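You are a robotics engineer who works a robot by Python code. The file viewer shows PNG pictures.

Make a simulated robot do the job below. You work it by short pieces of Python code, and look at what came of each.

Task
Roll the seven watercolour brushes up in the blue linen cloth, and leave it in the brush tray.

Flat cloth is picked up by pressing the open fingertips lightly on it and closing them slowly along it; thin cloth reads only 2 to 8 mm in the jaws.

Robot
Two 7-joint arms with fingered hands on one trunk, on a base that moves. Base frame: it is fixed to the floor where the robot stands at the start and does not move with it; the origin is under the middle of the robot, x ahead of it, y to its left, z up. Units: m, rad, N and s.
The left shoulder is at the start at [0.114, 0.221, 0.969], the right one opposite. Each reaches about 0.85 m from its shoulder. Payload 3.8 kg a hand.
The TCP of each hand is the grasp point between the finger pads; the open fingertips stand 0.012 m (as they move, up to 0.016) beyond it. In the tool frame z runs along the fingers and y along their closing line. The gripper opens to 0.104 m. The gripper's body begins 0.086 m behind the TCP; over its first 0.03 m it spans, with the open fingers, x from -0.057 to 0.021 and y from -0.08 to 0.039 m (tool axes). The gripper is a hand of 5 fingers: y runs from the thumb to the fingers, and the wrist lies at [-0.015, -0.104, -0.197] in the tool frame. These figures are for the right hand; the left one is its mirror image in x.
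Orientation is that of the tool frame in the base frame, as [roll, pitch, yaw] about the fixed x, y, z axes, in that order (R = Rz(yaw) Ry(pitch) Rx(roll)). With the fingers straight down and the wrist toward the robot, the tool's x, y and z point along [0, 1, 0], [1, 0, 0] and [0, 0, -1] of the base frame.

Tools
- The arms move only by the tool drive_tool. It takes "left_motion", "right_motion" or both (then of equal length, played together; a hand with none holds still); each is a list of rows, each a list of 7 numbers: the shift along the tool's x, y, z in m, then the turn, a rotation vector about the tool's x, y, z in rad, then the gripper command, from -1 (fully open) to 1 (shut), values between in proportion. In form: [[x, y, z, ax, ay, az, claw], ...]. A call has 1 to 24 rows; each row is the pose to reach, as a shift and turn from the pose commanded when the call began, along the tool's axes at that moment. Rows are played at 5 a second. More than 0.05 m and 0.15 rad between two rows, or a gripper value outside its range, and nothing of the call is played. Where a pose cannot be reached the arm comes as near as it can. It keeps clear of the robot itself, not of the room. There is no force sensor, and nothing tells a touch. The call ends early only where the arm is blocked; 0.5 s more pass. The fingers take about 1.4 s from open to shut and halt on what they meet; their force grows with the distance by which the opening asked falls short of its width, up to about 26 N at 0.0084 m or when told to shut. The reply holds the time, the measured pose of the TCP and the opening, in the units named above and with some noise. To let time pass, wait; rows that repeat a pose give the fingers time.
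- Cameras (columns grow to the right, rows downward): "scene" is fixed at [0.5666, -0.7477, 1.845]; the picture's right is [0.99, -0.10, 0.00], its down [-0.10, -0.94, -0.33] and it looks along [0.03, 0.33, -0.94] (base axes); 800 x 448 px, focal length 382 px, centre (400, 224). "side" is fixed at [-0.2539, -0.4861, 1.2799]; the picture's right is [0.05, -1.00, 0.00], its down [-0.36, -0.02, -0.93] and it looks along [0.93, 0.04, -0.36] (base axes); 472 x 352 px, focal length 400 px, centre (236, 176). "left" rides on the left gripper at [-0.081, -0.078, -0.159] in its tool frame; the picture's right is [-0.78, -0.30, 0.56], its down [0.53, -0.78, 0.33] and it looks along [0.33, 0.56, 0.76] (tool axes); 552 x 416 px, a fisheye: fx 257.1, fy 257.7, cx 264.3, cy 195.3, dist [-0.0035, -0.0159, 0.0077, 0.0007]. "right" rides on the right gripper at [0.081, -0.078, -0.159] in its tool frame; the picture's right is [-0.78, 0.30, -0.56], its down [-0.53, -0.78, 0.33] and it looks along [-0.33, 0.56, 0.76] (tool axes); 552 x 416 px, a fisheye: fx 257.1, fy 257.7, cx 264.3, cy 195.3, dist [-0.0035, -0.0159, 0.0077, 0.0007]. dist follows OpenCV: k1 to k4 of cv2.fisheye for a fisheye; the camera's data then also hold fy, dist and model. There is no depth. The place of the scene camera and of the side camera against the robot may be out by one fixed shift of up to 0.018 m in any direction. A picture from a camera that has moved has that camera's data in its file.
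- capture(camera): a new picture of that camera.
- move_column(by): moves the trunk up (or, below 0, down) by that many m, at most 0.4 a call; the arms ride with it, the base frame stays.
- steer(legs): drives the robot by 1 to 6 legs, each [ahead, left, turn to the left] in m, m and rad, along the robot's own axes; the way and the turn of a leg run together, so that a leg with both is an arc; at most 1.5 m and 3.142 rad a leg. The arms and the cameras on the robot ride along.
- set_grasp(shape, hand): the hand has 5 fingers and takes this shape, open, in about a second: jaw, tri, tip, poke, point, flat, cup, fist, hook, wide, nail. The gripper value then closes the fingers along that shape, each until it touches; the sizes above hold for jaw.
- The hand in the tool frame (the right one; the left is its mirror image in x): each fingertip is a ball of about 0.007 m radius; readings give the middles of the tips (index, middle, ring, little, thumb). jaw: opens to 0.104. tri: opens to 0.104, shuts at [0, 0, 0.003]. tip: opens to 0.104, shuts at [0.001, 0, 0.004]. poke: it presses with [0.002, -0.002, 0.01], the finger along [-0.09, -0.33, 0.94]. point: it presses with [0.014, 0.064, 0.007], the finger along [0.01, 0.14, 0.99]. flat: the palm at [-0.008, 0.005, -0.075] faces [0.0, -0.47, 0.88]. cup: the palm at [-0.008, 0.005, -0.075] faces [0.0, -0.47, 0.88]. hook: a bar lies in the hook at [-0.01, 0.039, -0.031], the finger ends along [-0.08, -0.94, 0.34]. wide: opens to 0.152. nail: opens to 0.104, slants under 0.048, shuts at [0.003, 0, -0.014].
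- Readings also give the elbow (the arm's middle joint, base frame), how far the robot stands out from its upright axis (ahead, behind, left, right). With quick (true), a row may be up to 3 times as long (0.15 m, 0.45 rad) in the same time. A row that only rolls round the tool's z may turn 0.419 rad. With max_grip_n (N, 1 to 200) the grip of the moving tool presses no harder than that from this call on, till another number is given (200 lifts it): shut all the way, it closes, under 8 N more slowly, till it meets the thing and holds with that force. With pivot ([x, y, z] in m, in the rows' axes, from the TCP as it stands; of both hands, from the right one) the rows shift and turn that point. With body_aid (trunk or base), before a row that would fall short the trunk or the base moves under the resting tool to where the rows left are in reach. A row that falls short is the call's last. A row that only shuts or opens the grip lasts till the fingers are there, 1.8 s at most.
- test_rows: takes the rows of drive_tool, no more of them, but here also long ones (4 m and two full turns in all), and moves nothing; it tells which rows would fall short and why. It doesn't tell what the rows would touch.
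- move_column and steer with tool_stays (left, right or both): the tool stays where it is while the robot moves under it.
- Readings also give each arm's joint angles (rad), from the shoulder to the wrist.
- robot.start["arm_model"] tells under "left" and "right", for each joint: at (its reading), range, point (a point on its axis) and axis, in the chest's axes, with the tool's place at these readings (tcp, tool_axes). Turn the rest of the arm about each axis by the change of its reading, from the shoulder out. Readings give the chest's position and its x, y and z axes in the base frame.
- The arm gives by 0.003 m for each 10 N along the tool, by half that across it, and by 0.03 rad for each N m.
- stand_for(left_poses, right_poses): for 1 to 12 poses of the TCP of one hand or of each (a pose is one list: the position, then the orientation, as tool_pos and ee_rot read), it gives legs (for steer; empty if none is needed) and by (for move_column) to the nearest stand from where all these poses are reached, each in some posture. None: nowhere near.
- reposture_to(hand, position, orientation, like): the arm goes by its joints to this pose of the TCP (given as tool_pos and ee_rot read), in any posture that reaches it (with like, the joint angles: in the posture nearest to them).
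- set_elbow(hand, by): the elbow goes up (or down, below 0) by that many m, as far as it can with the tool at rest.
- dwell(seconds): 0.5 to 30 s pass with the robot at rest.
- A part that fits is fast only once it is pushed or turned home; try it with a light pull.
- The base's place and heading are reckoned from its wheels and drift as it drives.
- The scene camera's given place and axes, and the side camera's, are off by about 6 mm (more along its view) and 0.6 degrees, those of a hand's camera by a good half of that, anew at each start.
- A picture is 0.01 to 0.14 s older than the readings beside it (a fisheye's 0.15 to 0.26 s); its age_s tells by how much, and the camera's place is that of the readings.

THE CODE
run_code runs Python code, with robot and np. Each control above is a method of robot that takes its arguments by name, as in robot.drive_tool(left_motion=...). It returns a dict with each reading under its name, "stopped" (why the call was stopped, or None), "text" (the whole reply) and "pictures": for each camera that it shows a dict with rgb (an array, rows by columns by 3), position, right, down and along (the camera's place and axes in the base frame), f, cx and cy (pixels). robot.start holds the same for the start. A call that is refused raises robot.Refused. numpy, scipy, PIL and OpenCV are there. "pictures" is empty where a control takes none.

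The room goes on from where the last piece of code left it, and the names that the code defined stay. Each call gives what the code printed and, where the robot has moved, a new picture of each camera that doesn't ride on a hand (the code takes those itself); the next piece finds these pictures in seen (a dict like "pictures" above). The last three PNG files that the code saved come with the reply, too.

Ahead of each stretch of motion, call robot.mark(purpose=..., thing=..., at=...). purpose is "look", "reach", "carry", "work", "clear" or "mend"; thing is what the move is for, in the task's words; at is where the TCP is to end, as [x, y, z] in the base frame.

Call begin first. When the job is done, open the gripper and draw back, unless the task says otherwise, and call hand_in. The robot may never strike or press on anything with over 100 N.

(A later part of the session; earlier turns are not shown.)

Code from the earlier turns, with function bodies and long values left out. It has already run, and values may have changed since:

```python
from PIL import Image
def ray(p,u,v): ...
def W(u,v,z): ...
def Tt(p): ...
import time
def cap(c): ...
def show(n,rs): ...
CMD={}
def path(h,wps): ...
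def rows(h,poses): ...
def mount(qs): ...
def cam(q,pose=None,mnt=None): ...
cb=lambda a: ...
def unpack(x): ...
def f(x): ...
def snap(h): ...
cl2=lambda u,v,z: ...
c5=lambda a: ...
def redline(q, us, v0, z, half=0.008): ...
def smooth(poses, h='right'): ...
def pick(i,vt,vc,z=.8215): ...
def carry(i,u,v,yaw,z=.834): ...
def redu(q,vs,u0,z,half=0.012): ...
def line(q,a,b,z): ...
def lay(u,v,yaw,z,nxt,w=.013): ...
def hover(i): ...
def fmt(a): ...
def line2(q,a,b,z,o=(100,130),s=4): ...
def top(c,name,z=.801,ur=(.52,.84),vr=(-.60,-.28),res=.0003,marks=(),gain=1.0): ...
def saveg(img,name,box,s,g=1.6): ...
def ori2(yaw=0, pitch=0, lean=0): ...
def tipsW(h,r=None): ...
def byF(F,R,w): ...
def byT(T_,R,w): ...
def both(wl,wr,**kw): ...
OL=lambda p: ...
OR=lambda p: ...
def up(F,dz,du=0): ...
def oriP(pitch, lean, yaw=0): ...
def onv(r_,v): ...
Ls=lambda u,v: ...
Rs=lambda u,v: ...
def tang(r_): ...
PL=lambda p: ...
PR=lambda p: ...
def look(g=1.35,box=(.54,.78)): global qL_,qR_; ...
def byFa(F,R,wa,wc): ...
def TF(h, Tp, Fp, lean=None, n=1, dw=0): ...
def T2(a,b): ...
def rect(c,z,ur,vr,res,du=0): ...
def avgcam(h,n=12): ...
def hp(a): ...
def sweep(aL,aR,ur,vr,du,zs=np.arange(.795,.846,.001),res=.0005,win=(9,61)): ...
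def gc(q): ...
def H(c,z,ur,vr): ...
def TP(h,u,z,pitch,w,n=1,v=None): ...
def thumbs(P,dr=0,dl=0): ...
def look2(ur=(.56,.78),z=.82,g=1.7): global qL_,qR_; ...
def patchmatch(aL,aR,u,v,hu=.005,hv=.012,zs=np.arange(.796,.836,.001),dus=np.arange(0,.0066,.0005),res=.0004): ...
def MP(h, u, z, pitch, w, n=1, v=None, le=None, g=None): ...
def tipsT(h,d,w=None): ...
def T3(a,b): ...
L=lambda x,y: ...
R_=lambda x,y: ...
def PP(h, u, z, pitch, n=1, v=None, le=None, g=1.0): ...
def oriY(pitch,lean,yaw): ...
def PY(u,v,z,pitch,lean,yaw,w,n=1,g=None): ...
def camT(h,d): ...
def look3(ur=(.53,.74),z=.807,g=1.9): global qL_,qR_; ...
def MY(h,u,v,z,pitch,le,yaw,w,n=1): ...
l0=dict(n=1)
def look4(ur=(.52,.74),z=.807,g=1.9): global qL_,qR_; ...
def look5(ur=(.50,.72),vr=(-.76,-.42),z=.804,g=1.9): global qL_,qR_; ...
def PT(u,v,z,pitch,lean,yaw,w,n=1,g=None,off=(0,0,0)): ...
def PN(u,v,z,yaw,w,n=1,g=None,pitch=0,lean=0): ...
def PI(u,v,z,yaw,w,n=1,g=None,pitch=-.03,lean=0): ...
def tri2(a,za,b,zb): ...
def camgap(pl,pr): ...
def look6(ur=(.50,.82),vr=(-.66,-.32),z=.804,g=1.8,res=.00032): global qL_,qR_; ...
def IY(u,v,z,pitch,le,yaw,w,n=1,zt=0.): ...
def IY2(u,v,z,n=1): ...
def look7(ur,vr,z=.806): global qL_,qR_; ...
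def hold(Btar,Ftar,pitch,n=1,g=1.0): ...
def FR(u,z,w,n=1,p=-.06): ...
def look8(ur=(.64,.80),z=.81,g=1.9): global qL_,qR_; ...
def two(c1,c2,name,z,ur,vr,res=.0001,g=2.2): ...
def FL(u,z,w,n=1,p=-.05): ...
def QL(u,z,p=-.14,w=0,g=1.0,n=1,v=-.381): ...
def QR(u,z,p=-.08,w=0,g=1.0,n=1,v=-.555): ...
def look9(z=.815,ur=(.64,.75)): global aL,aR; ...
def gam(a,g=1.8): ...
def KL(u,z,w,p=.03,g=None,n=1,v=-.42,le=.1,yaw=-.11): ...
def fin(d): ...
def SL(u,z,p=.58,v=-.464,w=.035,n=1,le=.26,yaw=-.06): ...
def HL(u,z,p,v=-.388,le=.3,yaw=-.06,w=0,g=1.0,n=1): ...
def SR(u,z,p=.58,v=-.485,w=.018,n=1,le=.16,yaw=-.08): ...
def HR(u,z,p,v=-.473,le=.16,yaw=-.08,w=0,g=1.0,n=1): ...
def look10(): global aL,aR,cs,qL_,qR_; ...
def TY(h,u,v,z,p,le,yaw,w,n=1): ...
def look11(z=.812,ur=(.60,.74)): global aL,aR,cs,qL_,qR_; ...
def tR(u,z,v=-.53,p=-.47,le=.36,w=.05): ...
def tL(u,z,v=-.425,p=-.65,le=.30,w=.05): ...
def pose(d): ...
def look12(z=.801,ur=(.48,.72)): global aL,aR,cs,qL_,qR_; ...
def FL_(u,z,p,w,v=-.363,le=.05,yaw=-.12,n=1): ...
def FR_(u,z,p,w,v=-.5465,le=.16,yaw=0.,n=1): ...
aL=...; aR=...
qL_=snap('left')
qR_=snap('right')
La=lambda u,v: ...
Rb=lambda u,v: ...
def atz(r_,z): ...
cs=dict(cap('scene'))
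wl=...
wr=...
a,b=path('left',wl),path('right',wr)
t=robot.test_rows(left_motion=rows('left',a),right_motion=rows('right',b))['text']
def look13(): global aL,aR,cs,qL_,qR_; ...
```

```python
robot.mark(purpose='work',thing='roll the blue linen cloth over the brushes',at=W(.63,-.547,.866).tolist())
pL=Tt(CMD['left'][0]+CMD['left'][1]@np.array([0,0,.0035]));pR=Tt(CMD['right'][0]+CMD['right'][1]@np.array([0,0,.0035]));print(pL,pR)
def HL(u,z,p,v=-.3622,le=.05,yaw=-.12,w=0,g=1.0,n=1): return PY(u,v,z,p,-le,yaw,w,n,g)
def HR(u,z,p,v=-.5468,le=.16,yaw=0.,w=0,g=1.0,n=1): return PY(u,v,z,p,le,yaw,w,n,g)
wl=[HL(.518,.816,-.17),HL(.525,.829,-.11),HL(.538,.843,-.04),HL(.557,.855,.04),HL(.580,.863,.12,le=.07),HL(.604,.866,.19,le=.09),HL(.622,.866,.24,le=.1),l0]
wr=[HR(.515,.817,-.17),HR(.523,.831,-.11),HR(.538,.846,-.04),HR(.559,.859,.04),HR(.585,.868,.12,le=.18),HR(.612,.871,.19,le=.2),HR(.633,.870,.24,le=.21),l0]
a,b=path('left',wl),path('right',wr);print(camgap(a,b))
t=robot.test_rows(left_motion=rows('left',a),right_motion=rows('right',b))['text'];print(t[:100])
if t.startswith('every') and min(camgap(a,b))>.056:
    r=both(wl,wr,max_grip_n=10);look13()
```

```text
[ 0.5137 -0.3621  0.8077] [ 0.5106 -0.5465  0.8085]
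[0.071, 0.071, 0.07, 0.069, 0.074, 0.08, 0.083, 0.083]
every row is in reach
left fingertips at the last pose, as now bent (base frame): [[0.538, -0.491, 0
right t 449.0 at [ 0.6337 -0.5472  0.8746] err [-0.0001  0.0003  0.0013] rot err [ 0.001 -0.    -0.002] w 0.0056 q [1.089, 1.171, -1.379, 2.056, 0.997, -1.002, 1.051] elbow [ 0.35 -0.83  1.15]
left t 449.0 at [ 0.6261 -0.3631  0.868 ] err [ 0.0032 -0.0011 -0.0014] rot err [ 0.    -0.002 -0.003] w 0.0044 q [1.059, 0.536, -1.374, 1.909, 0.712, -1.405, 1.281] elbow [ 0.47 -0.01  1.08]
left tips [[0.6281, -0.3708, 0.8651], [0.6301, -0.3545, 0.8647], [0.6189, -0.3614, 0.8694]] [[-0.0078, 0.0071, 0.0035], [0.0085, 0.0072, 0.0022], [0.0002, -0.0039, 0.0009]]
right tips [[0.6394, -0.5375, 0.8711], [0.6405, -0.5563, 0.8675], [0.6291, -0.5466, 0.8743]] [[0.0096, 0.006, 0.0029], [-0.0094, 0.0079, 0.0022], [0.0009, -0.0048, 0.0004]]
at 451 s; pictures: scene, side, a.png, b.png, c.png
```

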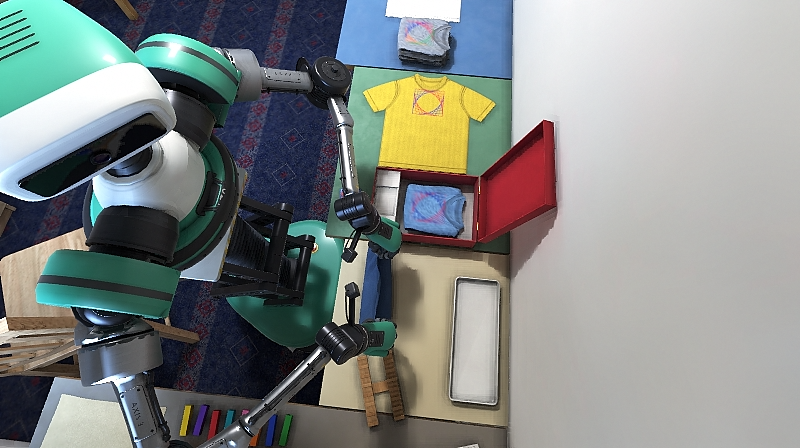

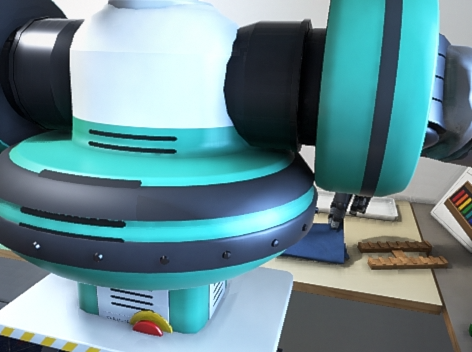

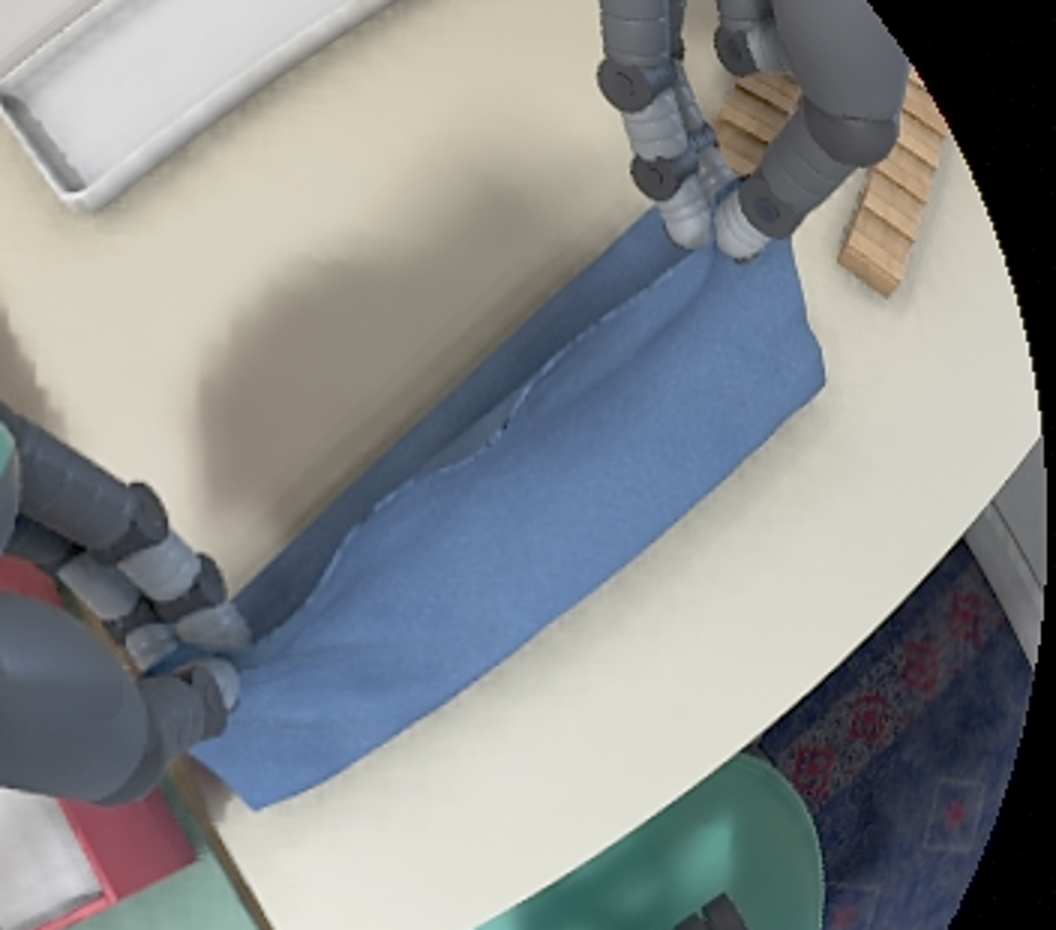

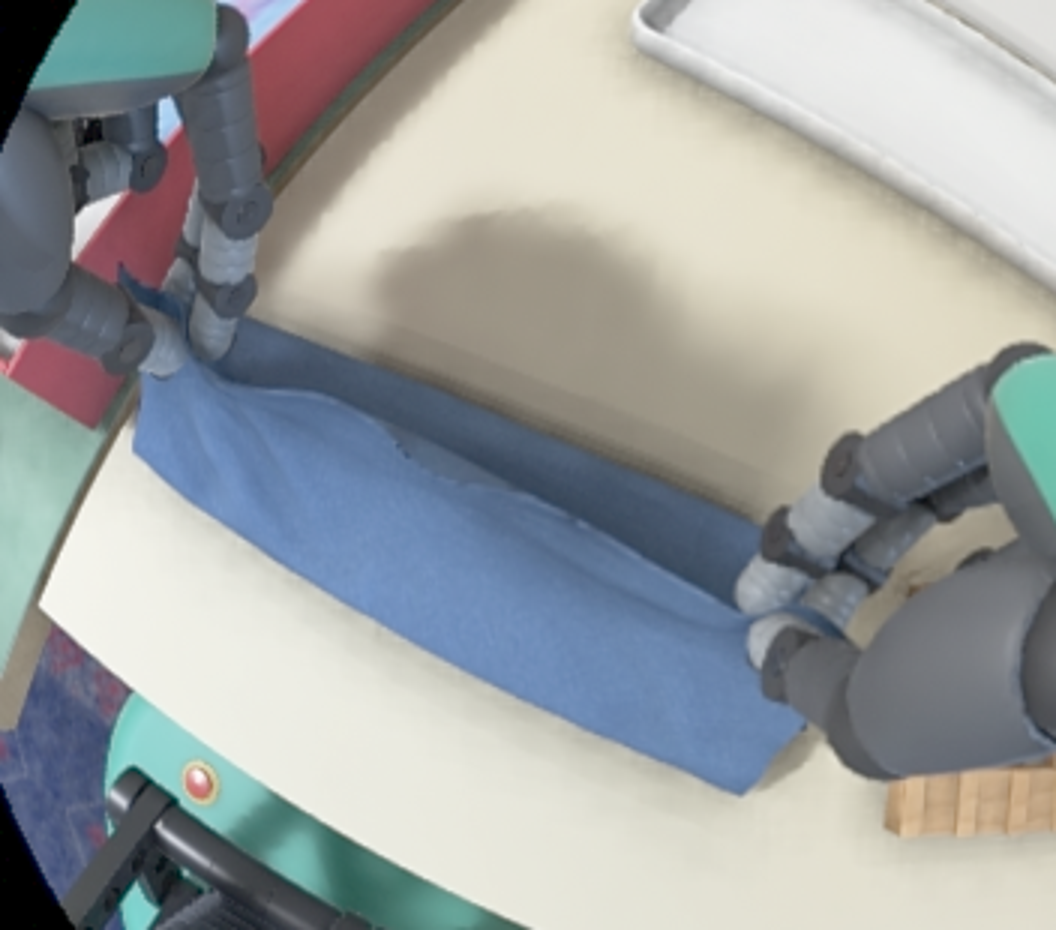

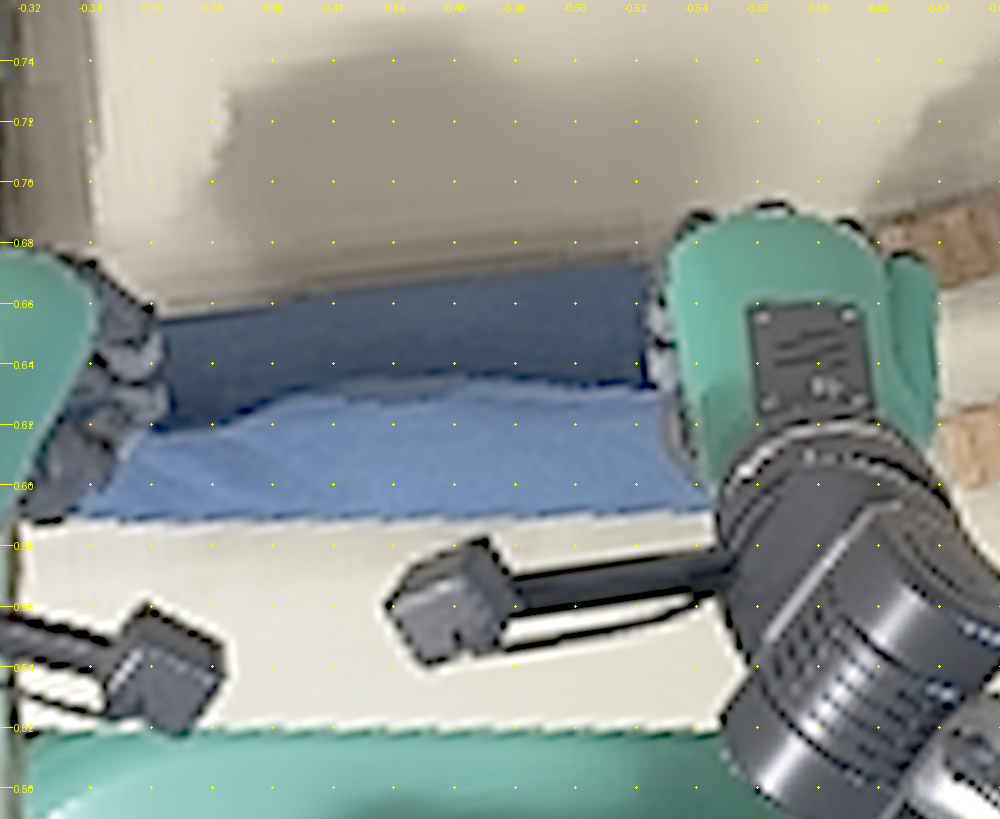

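```python
robot.mark(purpose='work',thing='roll the blue linen cloth over the brushes',at=W(.70,-.547,.822).tolist())
wl=[HL(.636,.860,.30,le=.10),HL(.649,.851,.36,le=.09),HL(.659,.842,.42,le=.08),HL(.667,.833,.47,le=.07),l0]
wr=[HR(.650,.863,.30,le=.21,v=-.5465),HR(.665,.853,.36,le=.21,v=-.5462),HR(.677,.843,.42,le=.21,v=-.546),HR(.686,.833,.47,le=.21,v=-.546),l0]
a,b=path('left',wl),path('right',wr);print(camgap(a,b))
t=robot.test_rows(left_motion=rows('left',a),right_motion=rows('right',b))['text'];print(t[:100])
def look14(z=.812,ur=(.57,.73),vr=(-.61,-.32)):
    global aL,aR,qL_,qR_,cs
    time.sleep(.4);aL,aR=avgcam('left',6),avgcam('right',6);qL_=snap('left');qR_=snap('right')
    top(aL,'a.png',z=z,ur=ur,vr=vr,res=.00025,gain=2.)
    top(aR,'b.png',z=z,ur=ur,vr=vr,res=.00025,gain=2.)
    s=np.mean([cap('side')['rgb'].astype(float) for _ in range(6)],0).astype(np.uint8)
    Image.fromarray(gam(s,1.6)).crop((265,205,385,295)).resize((960,720),Image.BICUBIC).save('c.png')
    print(Tt(aL['position']),Tt(aR['position']))
if t.startswith('every') and min(camgap(a,b))>.056:
    r=both(wl,wr,max_grip_n=10);look14()
```

```text
[0.082, 0.08, 0.078, 0.076, 0.076]
every row is in reach
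left fingertips at the last pose, as now bent (base frame): [[0.582, -0.5, 0.8
right t 452.3 at [ 0.6882 -0.547   0.8365] err [ 0.0007 -0.0003  0.0004] rot err [-0.001 -0.003 -0.002] w 0.0056 q [1.133, 0.883, -1.37, 1.583, 1.265, -1.131, 0.78] elbow [ 0.41 -0.78  1.13]
left t 452.3 at [ 0.668  -0.3617  0.8358] err [-0.0006  0.0004 -0.0003] rot err [-0.006 -0.    -0.001] w 0.0044 q [1.093, 0.367, -1.337, 1.487, 0.942, -1.4, 1.019] elbow [ 0.49 -0.06  1.08]
left tips [[0.6726, -0.3707, 0.8303], [0.6747, -0.3545, 0.8304], [0.6648, -0.3615, 0.8371]] [[-0.0078, 0.0071, 0.0035], [0.0085, 0.0072, 0.0022], [0.0002, -0.0039, 0.0009]]
right tips [[0.6925, -0.5367, 0.8326], [0.6927, -0.5555, 0.8288], [0.6832, -0.5458, 0.838]] [[0.0096, 0.006, 0.0029], [-0.0094, 0.0079, 0.0022], [0.0009, -0.0048, 0.0004]]
[ 0.6651 -0.4319  1.0179] [ 0.6992 -0.4996  1.0223]
at 455 s; pictures: scene, side, a.png, b.png, c.png
```

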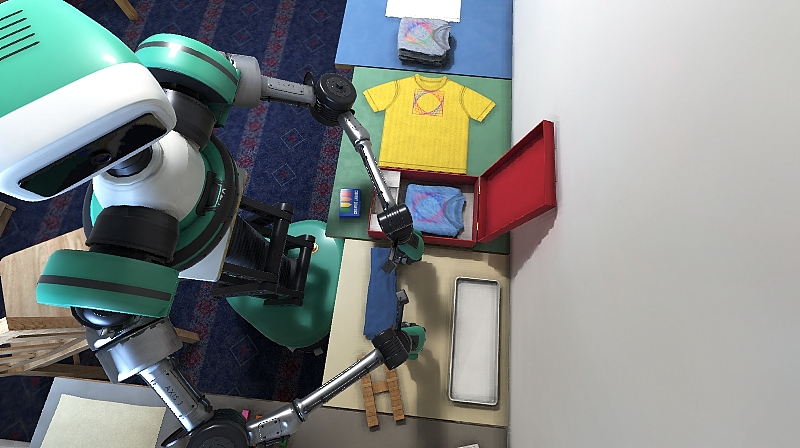

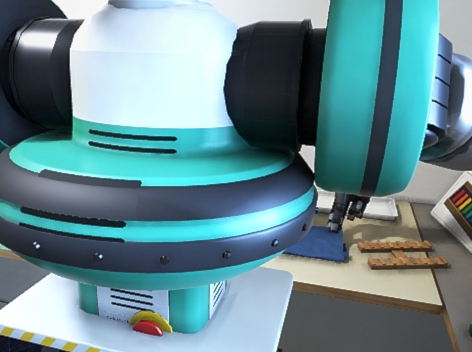

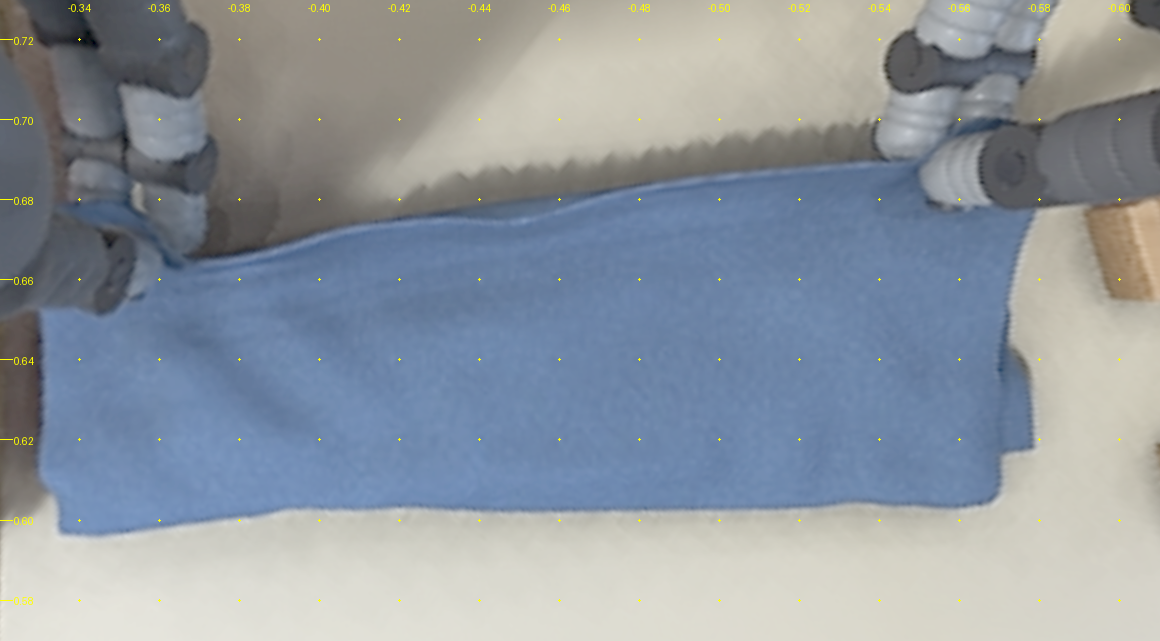

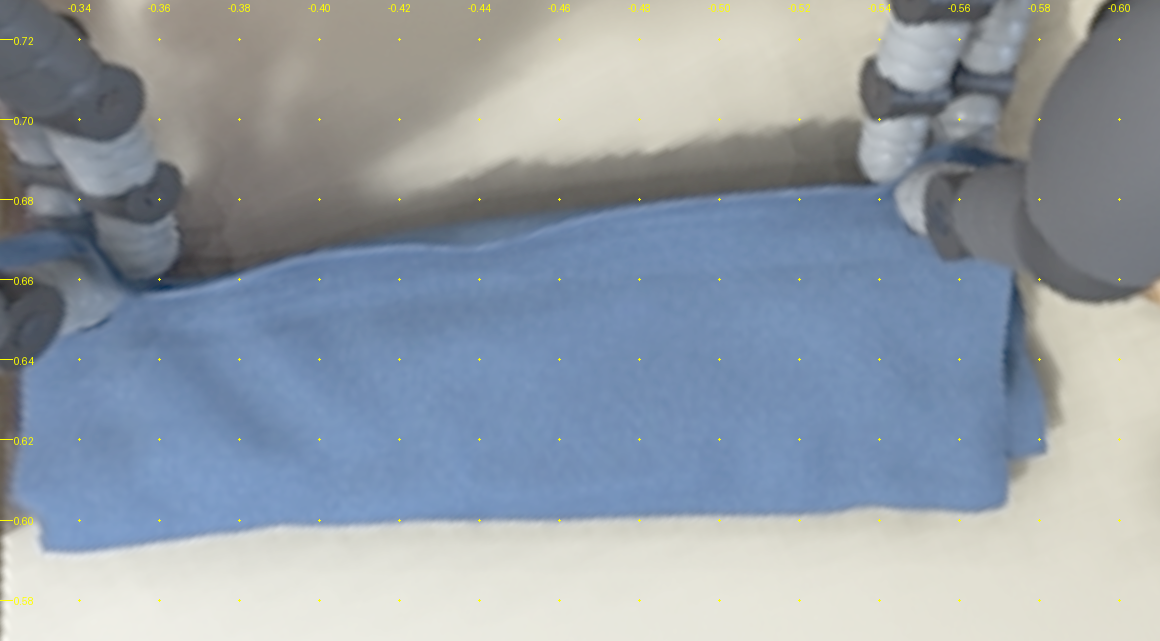

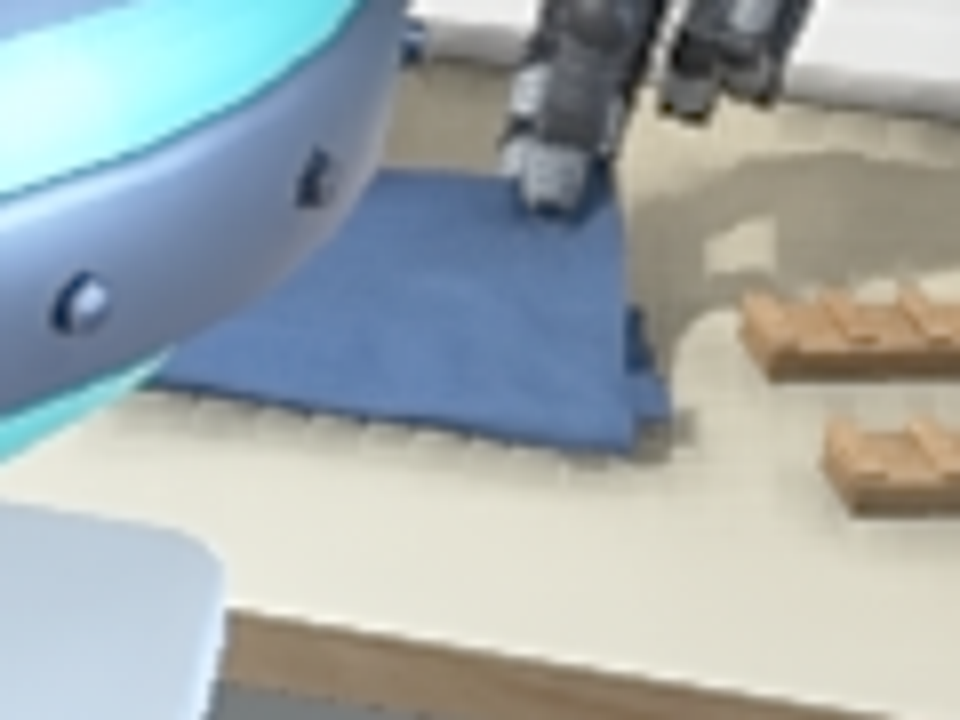

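```python
wl=[HL(.674,.829,.52,le=.07),HL(.680,.824,.57,le=.07),HL(.684,.820,.60,le=.07),l0]
wr=[HR(.694,.829,.52,le=.21,v=-.546),HR(.700,.824,.57,le=.21,v=-.546),HR(.704,.820,.60,le=.21,v=-.546),l0]
a,b=path('left',wl),path('right',wr);print(camgap(a,b))
t=robot.test_rows(left_motion=rows('left',a),right_motion=rows('right',b))['text'];print(t[:100])
if t.startswith('every') and min(camgap(a,b))>.056:
    r=both(wl,wr,max_grip_n=10);look14()
```

```text
[0.075, 0.075, 0.074, 0.074]
every row is in reach
left fingertips at the last pose, as now bent (base frame): [[0.598, -0.504, 0
right t 459.7 at [ 0.7064 -0.5478  0.8219] err [ 0.0004 -0.0011 -0.0009] rot err [0.    0.001 0.   ] w 0.0056 q [1.152, 0.735, -1.365, 1.321, 1.372, -1.223, 0.649] elbow [ 0.44 -0.75  1.12]
left t 459.7 at [ 0.6866 -0.3625  0.8225] err [ 0.0006 -0.0003 -0.0004] rot err [-0.008 -0.002 -0.003] w 0.0044 q [1.112, 0.253, -1.311, 1.218, 1.052, -1.419, 0.864] elbow [ 0.5  -0.09  1.08]
left tips [[0.6892, -0.3707, 0.8164], [0.6913, -0.3545, 0.8165], [0.6823, -0.3616, 0.8243]] [[-0.0078, 0.0071, 0.0035], [0.0085, 0.0072, 0.0022], [0.0002, -0.0039, 0.0009]]
right tips [[0.7104, -0.5367, 0.8187], [0.7101, -0.5555, 0.815], [0.7025, -0.5449, 0.8252]] [[0.0096, 0.006, 0.0029], [-0.0094, 0.0079, 0.0022], [0.0018, -0.0042, 0.0004]]
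[ 0.7058 -0.4348  1.0025] [ 0.7416 -0.4996  1.006 ]
at 462 s; pictures: scene, side, a.png, b.png, c.png
```

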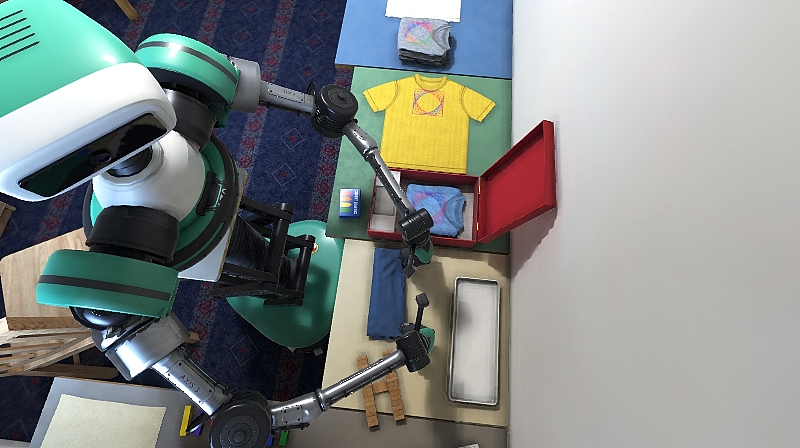

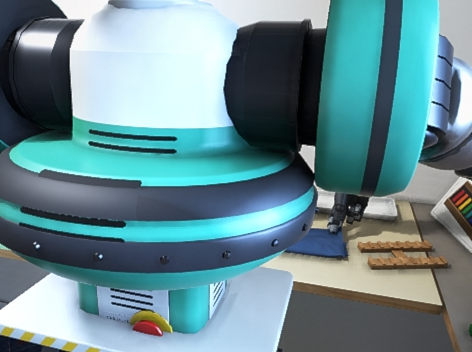

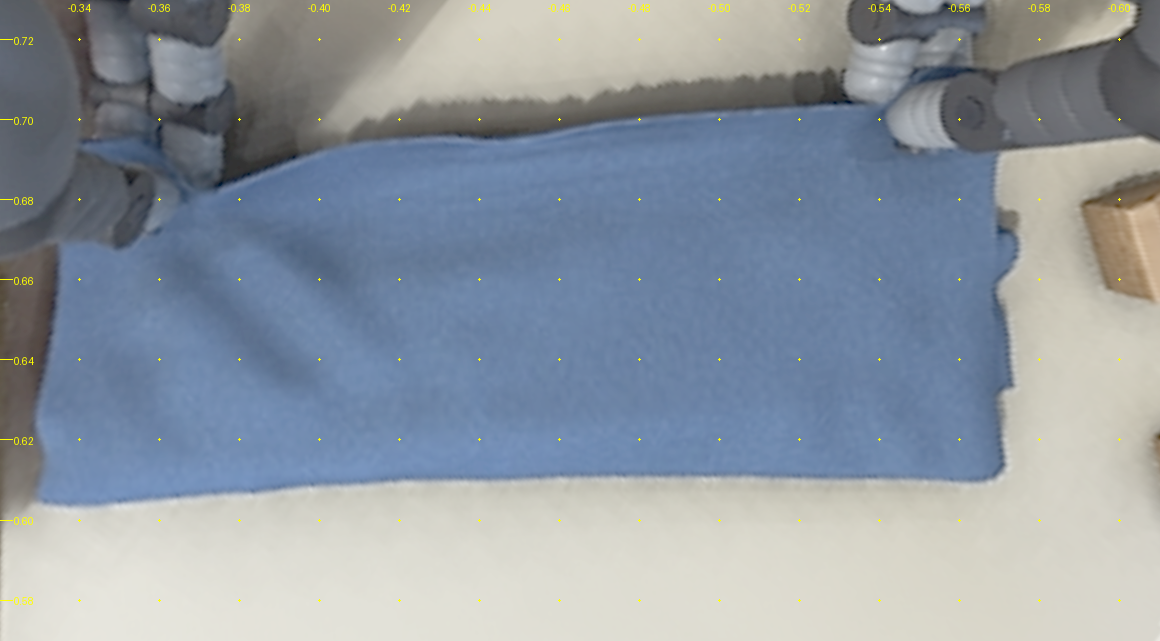

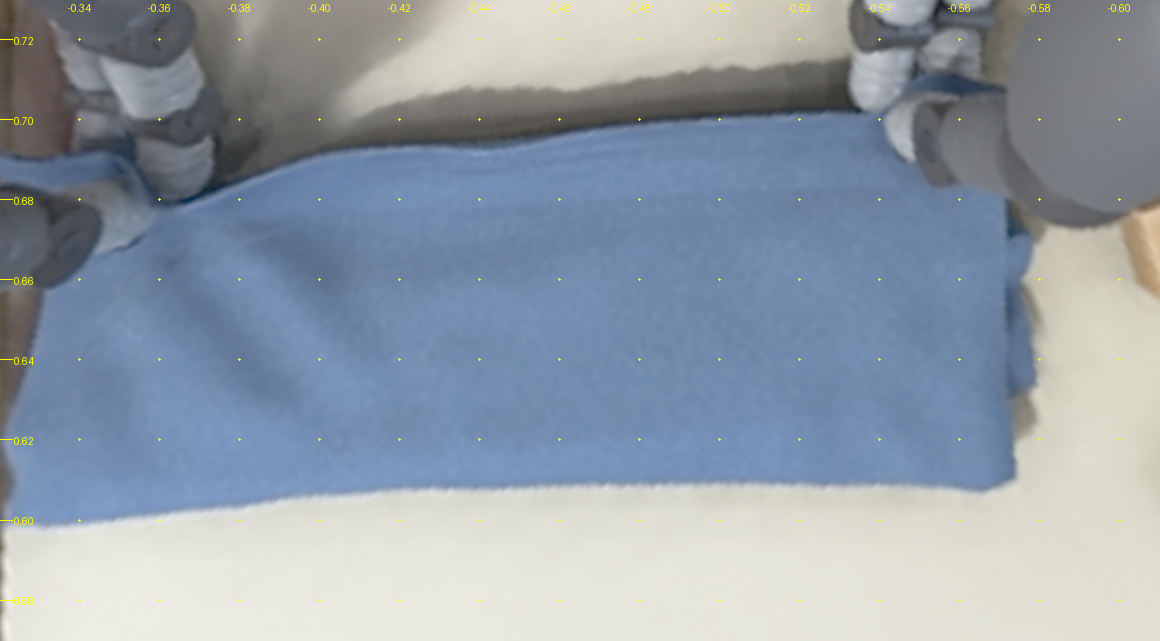

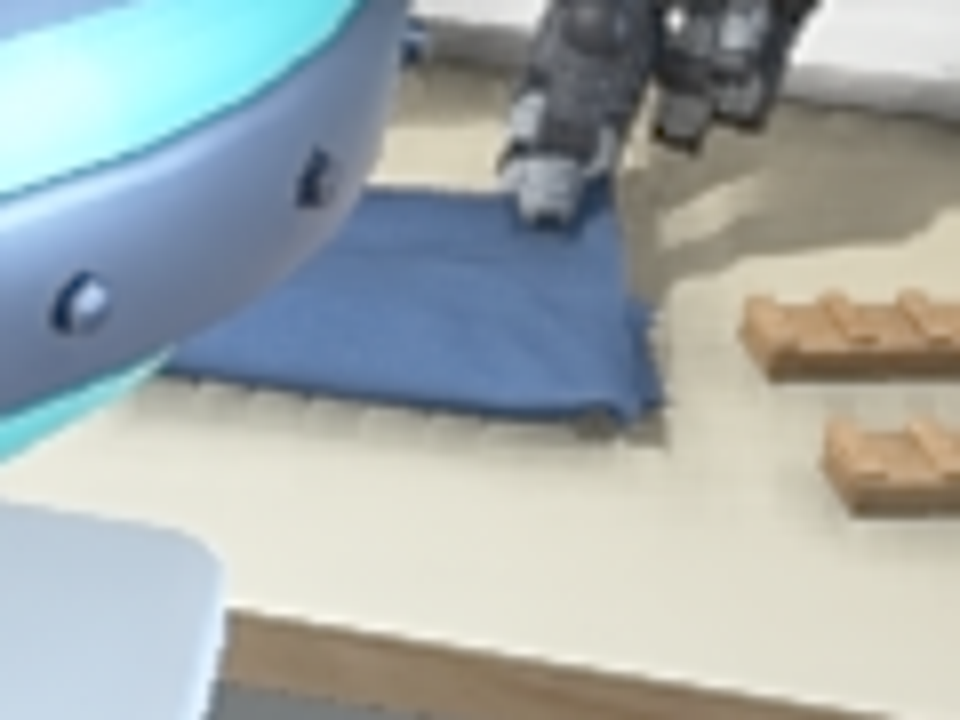

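```python
robot.mark(purpose='clear',thing='blue linen cloth',at=W(.70,-.53,.865).tolist())
def ML(u,z,p,w,v=-.354,le=.07,yaw=-.12): return MY('left',u,v,z,p,le,yaw,w)
def MR(u,z,p,w,v=-.555,le=.21,yaw=0.): return MY('right',u,v,z,p,le,yaw,w)
wl=[HL(.685,.816,.62,le=.07),HL(.685,.814,.62,le=.07),ML(.693,.8095,.62,.008),ML(.698,.809,.62,.018),ML(.708,.810,.60,.024),ML(.717,.818,.55,.028),ML(.719,.838,.47,.03),ML(.717,.860,.38,.03,le=.12),l0]
wr=[HR(.704,.817,.62,le=.21,v=-.546),HR(.704,.815,.62,le=.21,v=-.546),MR(.712,.8095,.62,.008),MR(.717,.809,.62,.018),MR(.727,.810,.60,.024),MR(.736,.818,.55,.028),MR(.738,.838,.47,.03),MR(.734,.860,.38,.03),l0]
a,b=path('left',wl),path('right',wr);print(camgap(a,b));print(tipsT('left',wl[1],0),tipsT('right',wr[1],0))
t=robot.test_rows(left_motion=rows('left',a),right_motion=rows('right',b))['text'];print(t[:100])
if t.startswith('every') and min(camgap(a,b))>.056:
    r=both(wl,wr,max_grip_n=10);look14(z=.808)
```

```text
[0.073, 0.073, 0.075, 0.075, 0.076, 0.077, 0.079, 0.086, 0.086]
[[0.6897, -0.3716, 0.81], [0.6911, -0.3541, 0.809], [0.6796, -0.3615, 0.8185]] [[0.7105, -0.5373, 0.812], [0.7083, -0.5545, 0.809], [0.6986, -0.5461, 0.8195]]
every row is in reach
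left fingertips at the last pose, as now bent (base frame): [[0.611, -0.504, 0
right t 464.5 at [ 0.7164 -0.5477  0.875 ] err [ 0.0007 -0.0004  0.0015] rot err [-0.001  0.001 -0.003] w 0.0283 q [1.201, 0.895, -1.354, 1.606, 1.255, -1.126, 0.789] elbow [ 0.42 -0.78  1.14]
left t 464.5 at [ 0.6971 -0.3594  0.8702] err [-0.0004  0.0006 -0.0026] rot err [-0.002  0.    -0.003] w 0.0293 q [1.145, 0.41, -1.306, 1.524, 0.951, -1.365, 1.026] elbow [ 0.49 -0.04  1.09]
left tips [[0.7158, -0.3701, 0.8617], [0.7173, -0.3538, 0.8604], [0.6758, -0.3576, 0.8783]] [[-0.0074, 0.0221, 0.0041], [0.009, 0.0221, 0.0035], [0.0001, -0.0224, 0.0031]]
right tips [[0.7351, -0.5375, 0.8641], [0.7347, -0.5554, 0.8595], [0.6936, -0.5462, 0.8796]] [[0.0092, 0.0215, 0.0035], [-0.0092, 0.0228, 0.0041], [0.0005, -0.0228, 0.0027]]
[ 0.68   -0.4197  1.0574] [ 0.7106 -0.5001  1.0601]
at 465 s; pictures: scene, side, a.png, b.png, c.png
```

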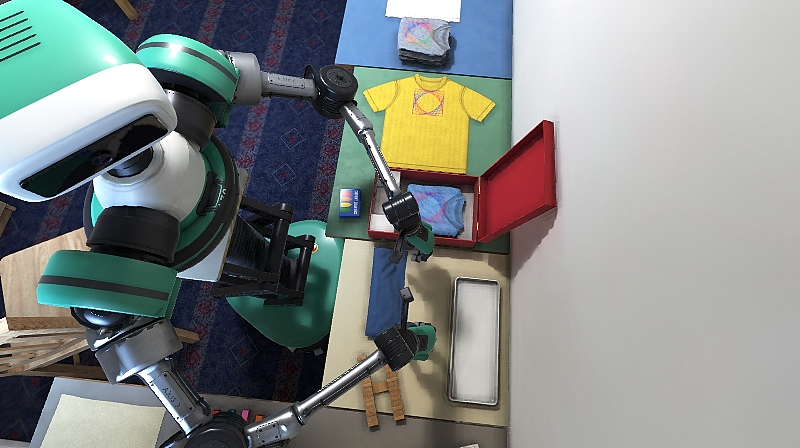

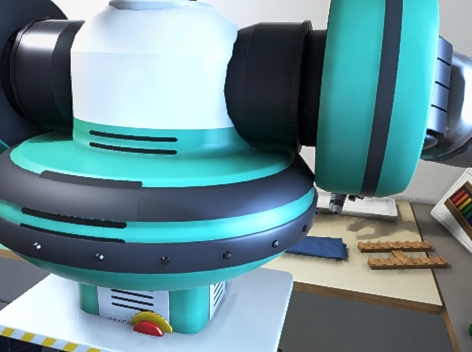

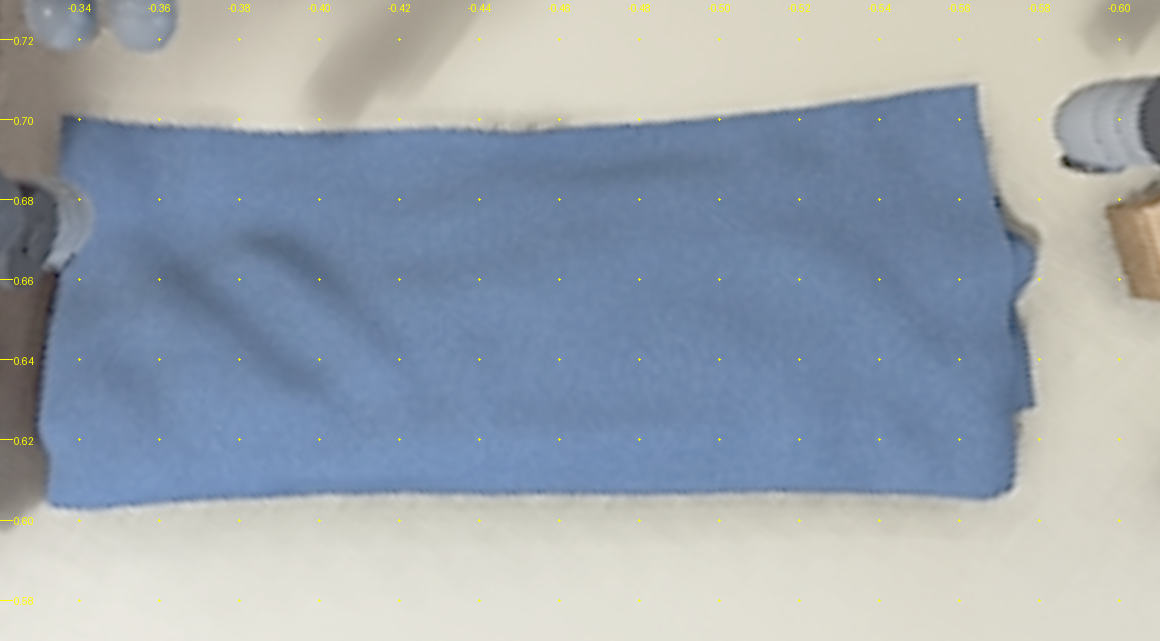

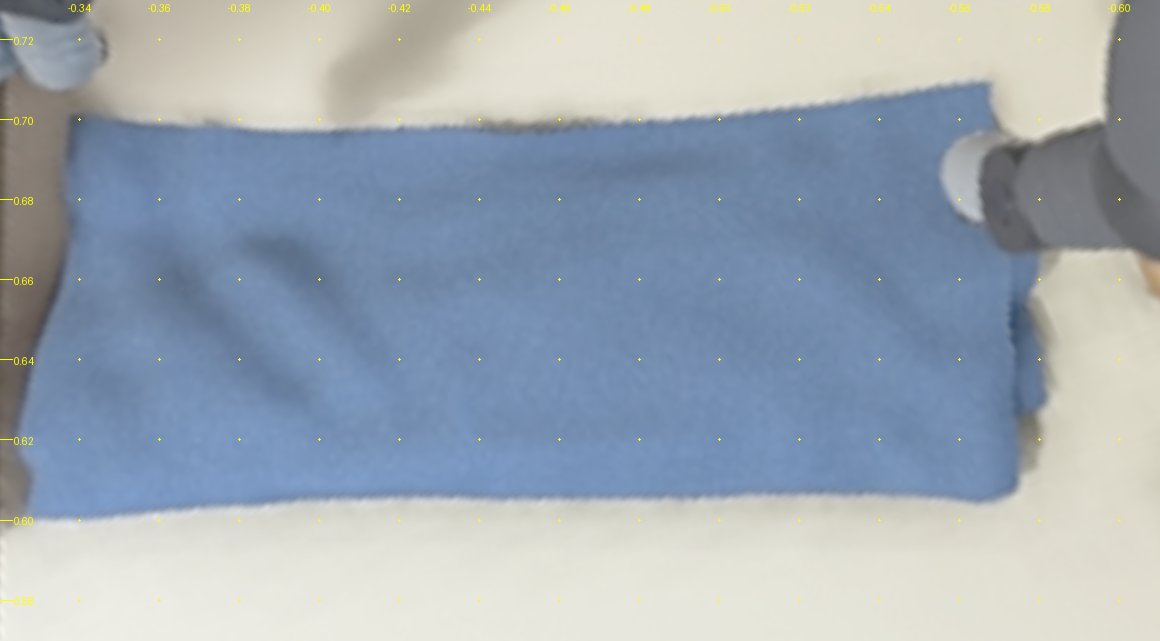

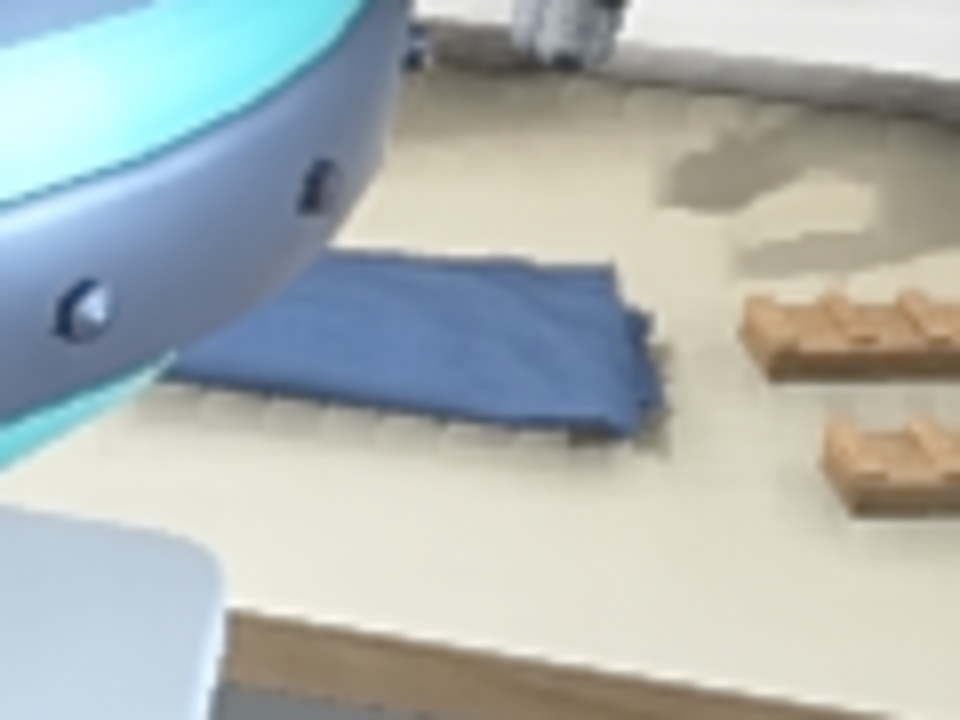

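```python
robot.mark(purpose='reach',thing='roll of brushes in the blue linen cloth',at=W(.638,-.452,.815).tolist())
def GR(u,z,w,p=0.,v=-.452,le=.04,yaw=.03,g=None,n=1): return PY(u,v,z,p,le,yaw,w,n,g)
wl=[PY(.695,-.345,.895,.29,-.12,-.12,.04),PY(.688,-.318,.92,.18,-.12,-.12,.05),PY(.68,-.285,.938,.06,-.12,-.12,.06),PY(.672,-.252,.947,-.06,-.12,-.12,.06),PY(.666,-.222,.95,-.18,-.12,-.12,.06),PY(.66,-.20,.95,-.28,-.12,-.12,.06),l0,l0,l0]
wr=[GR(.708,.874,.038,.32,-.545,.2,0),GR(.692,.874,.048,.24,-.535,.18,.0),GR(.675,.872,.058,.16,-.517,.15,.01),GR(.659,.867,.068,.09,-.494,.11,.02),GR(.646,.858,.074,.03,-.471,.07,.03),GR(.639,.847,.074,0,-.456,.05),GR(.638,.835,.074),GR(.638,.828,.074),l0]
a,b=path('left',wl),path('right',wr);print(camgap(a,b));print(tipsT('right',wr[-2]))
t=robot.test_rows(left_motion=rows('left',a),right_motion=rows('right',b))['text'];print(t[:100])
def look15(z=.812,ur=(.56,.73),vr=(-.61,-.31)):
    global aL,aR,qL_,qR_,cs
    time.sleep(.4);aL,aR=avgcam('left',6),avgcam('right',6);qL_=snap('left');qR_=snap('right')
    Image.fromarray(gam(aL['rgb'],1.8)).crop((230,20,530,260)).resize((1050,840),Image.BICUBIC).save('a.png')
    Image.fromarray(gam(aR['rgb'],1.8)).crop((40,70,400,360)).resize((1080,870),Image.BICUBIC).save('b.png')
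    s=np.mean([cap('side')['rgb'].astype(float) for _ in range(6)],0).astype(np.uint8)
    Image.fromarray(gam(s,1.6)).crop((265,185,405,285)).resize((980,700),Image.BICUBIC).save('c.png')
    print(Tt(aL['position']),Tt(aR['position']))
if t.startswith('every') and min(camgap(a,b))>.056:
    r=both(wl,wr);look15()
```

```text
[0.101, 0.121, 0.139, 0.149, 0.155, 0.163, 0.165, 0.169, 0.169]
[[0.6817, -0.4419, 0.8279], [0.6822, -0.4594, 0.8271], [0.594, -0.4533, 0.8285]]
every row is in reach
left fingertips at the last pose, as now bent (base frame): [[0.622, -0.345, 0
right t 466.6 at [ 0.6366 -0.4542  0.8329] err [-0.0014 -0.002   0.0014] rot err [-0.001 -0.     0.002] w 0.0746 q [1.023, 0.853, -1.522, 2.08, 0.374, -1.197, 1.401] elbow [ 0.41 -0.78  1.1 ]
left t 466.6 at [ 0.6574 -0.1983  0.9531] err [-0.0017  0.0011 -0.0002] rot err [-0.001 -0.001  0.   ] w 0.0576 q [0.93, 1.262, -1.237, 2.381, 0.328, -0.974, 1.339] elbow [0.34 0.14 1.15]
left tips [[0.6941, -0.2118, 0.9602], [0.6963, -0.1957, 0.9591], [0.623, -0.1959, 0.9398]] [[-0.0076, 0.0367, 0.0044], [0.0087, 0.0367, 0.0035], [-0.0004, -0.0386, 0.0031]]
right tips [[0.6819, -0.4411, 0.8281], [0.6824, -0.46, 0.8269], [0.5927, -0.4529, 0.8288]] [[0.0096, 0.0442, 0.0038], [-0.0094, 0.0441, 0.0042], [0.0005, -0.0453, 0.0027]]
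[ 0.5314 -0.2459  1.0928] [ 0.5618 -0.379   0.9924]
at 467 s; pictures: scene, side, a.png, b.png, c.png
```

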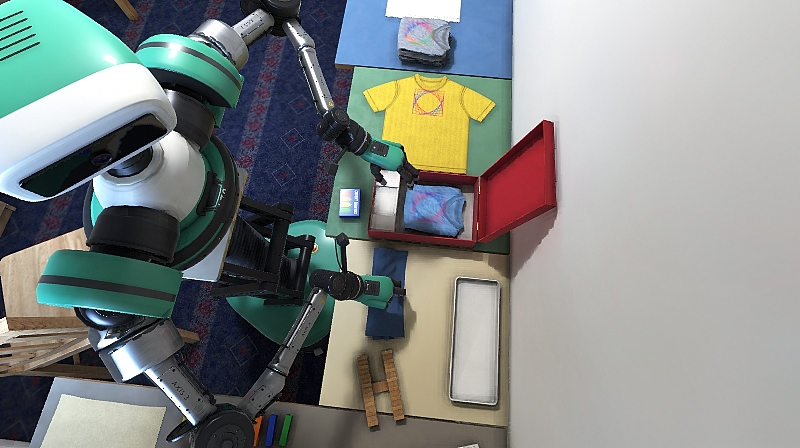

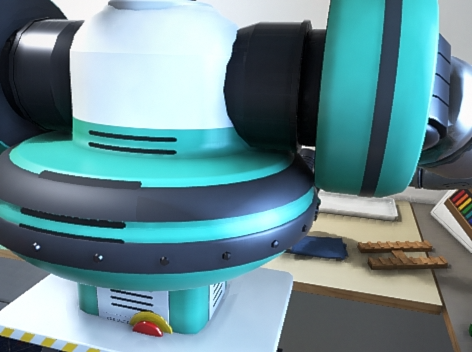

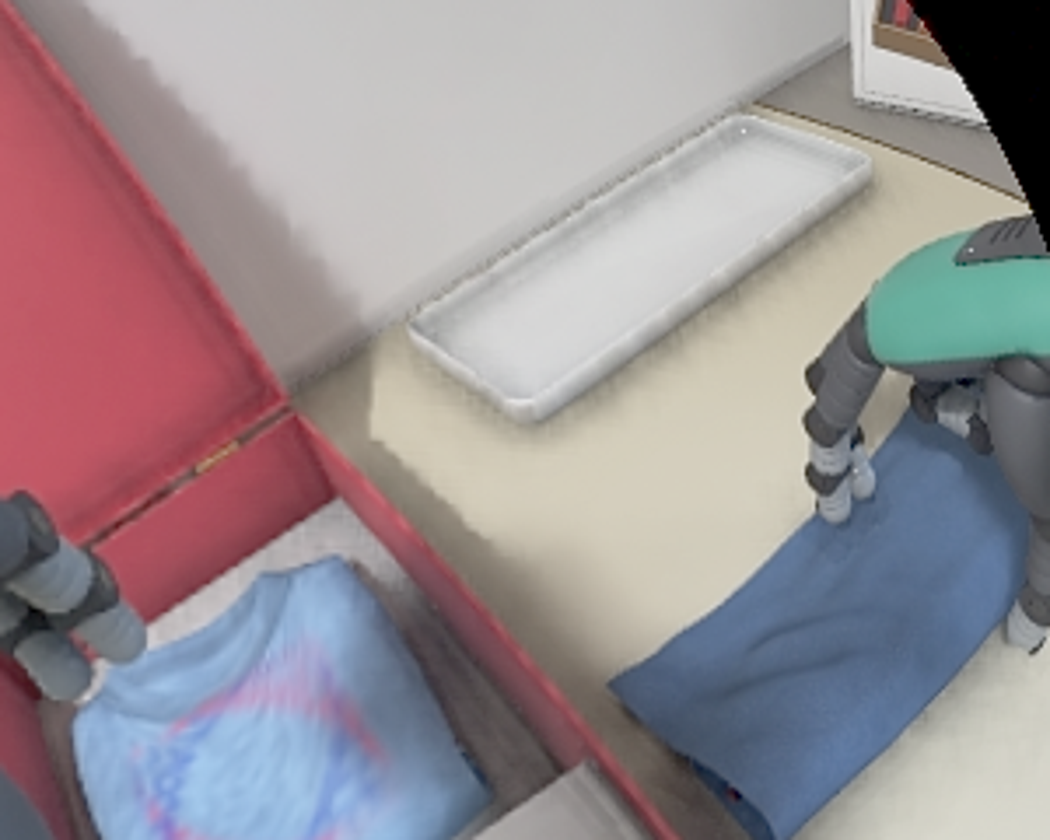

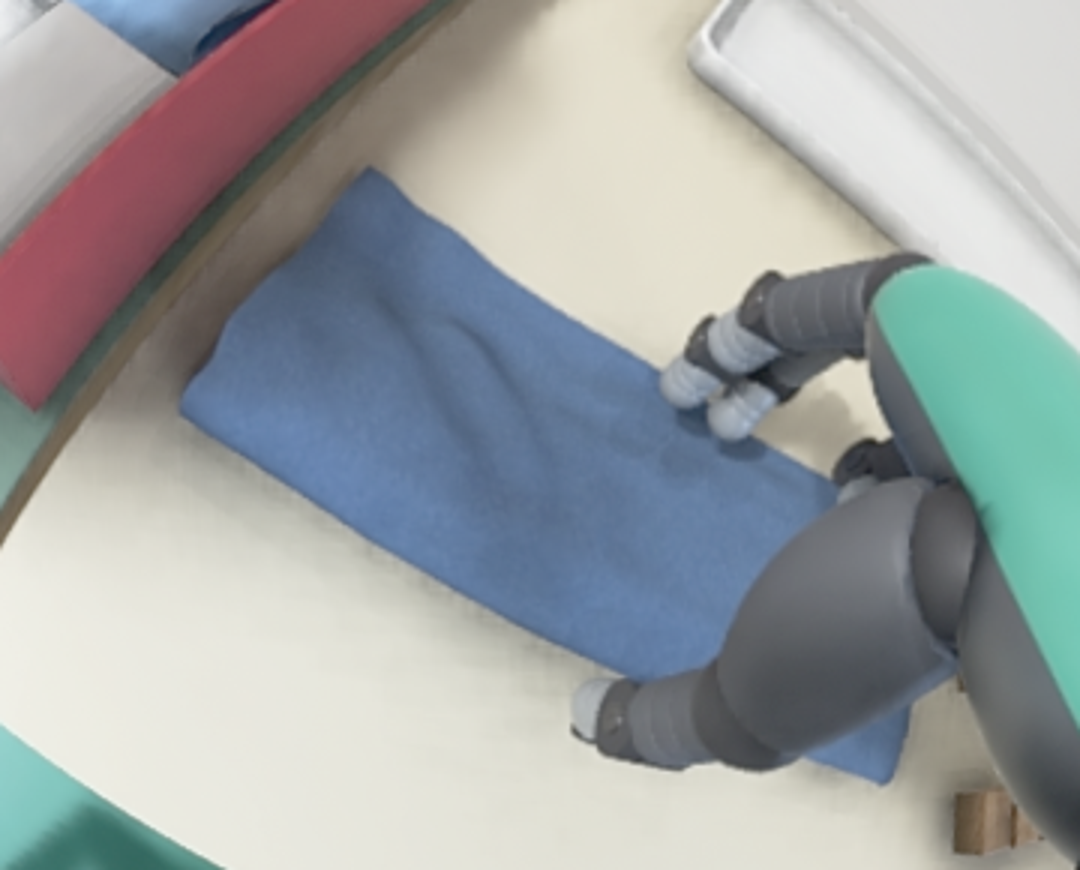

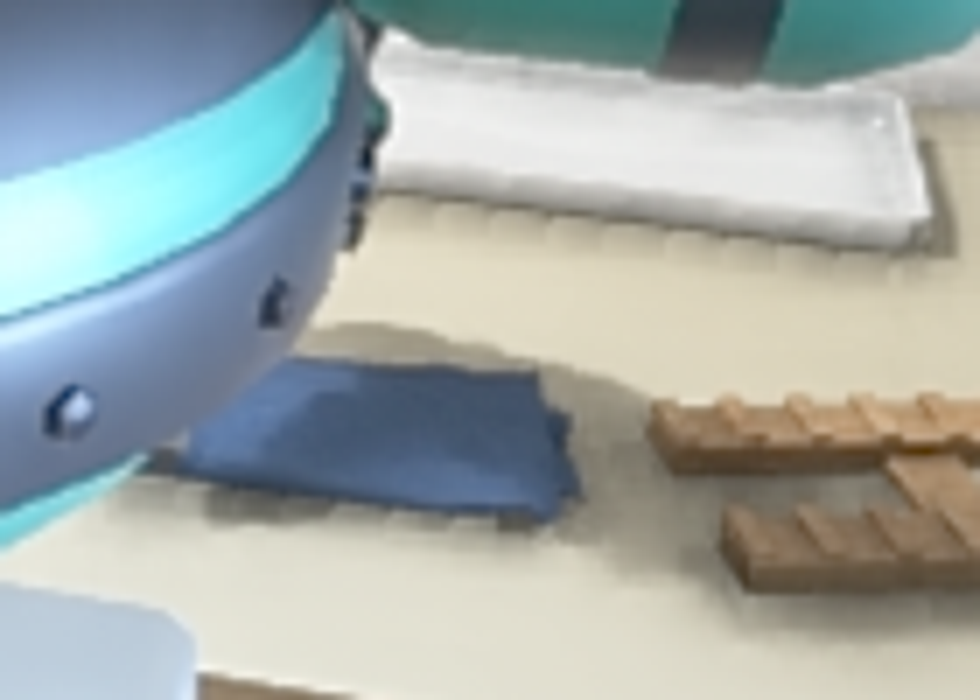

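```python
import inspect
print(CMD)
look15()
```

```text
{'left': [array([ 0.604 , -0.3307,  0.9533]), array([[ 0.3502,  0.9101,  0.2214],
       [ 0.9296, -0.3087, -0.2015],
       [-0.1151,  0.2764, -0.9541]]), -0.15384615384615397], 'right': [array([ 0.5315, -0.5736,  0.8315]), array([[ 0.1759,  0.9844,  0.007 ],
       [ 0.9836, -0.1761,  0.0394],
       [ 0.04  , -0.    , -0.9992]]), -0.42307692307692313]}
[ 0.5314 -0.2459  1.0928] [ 0.5618 -0.379   0.9924]
at 467 s; pictures: a.png, b.png, c.png
```

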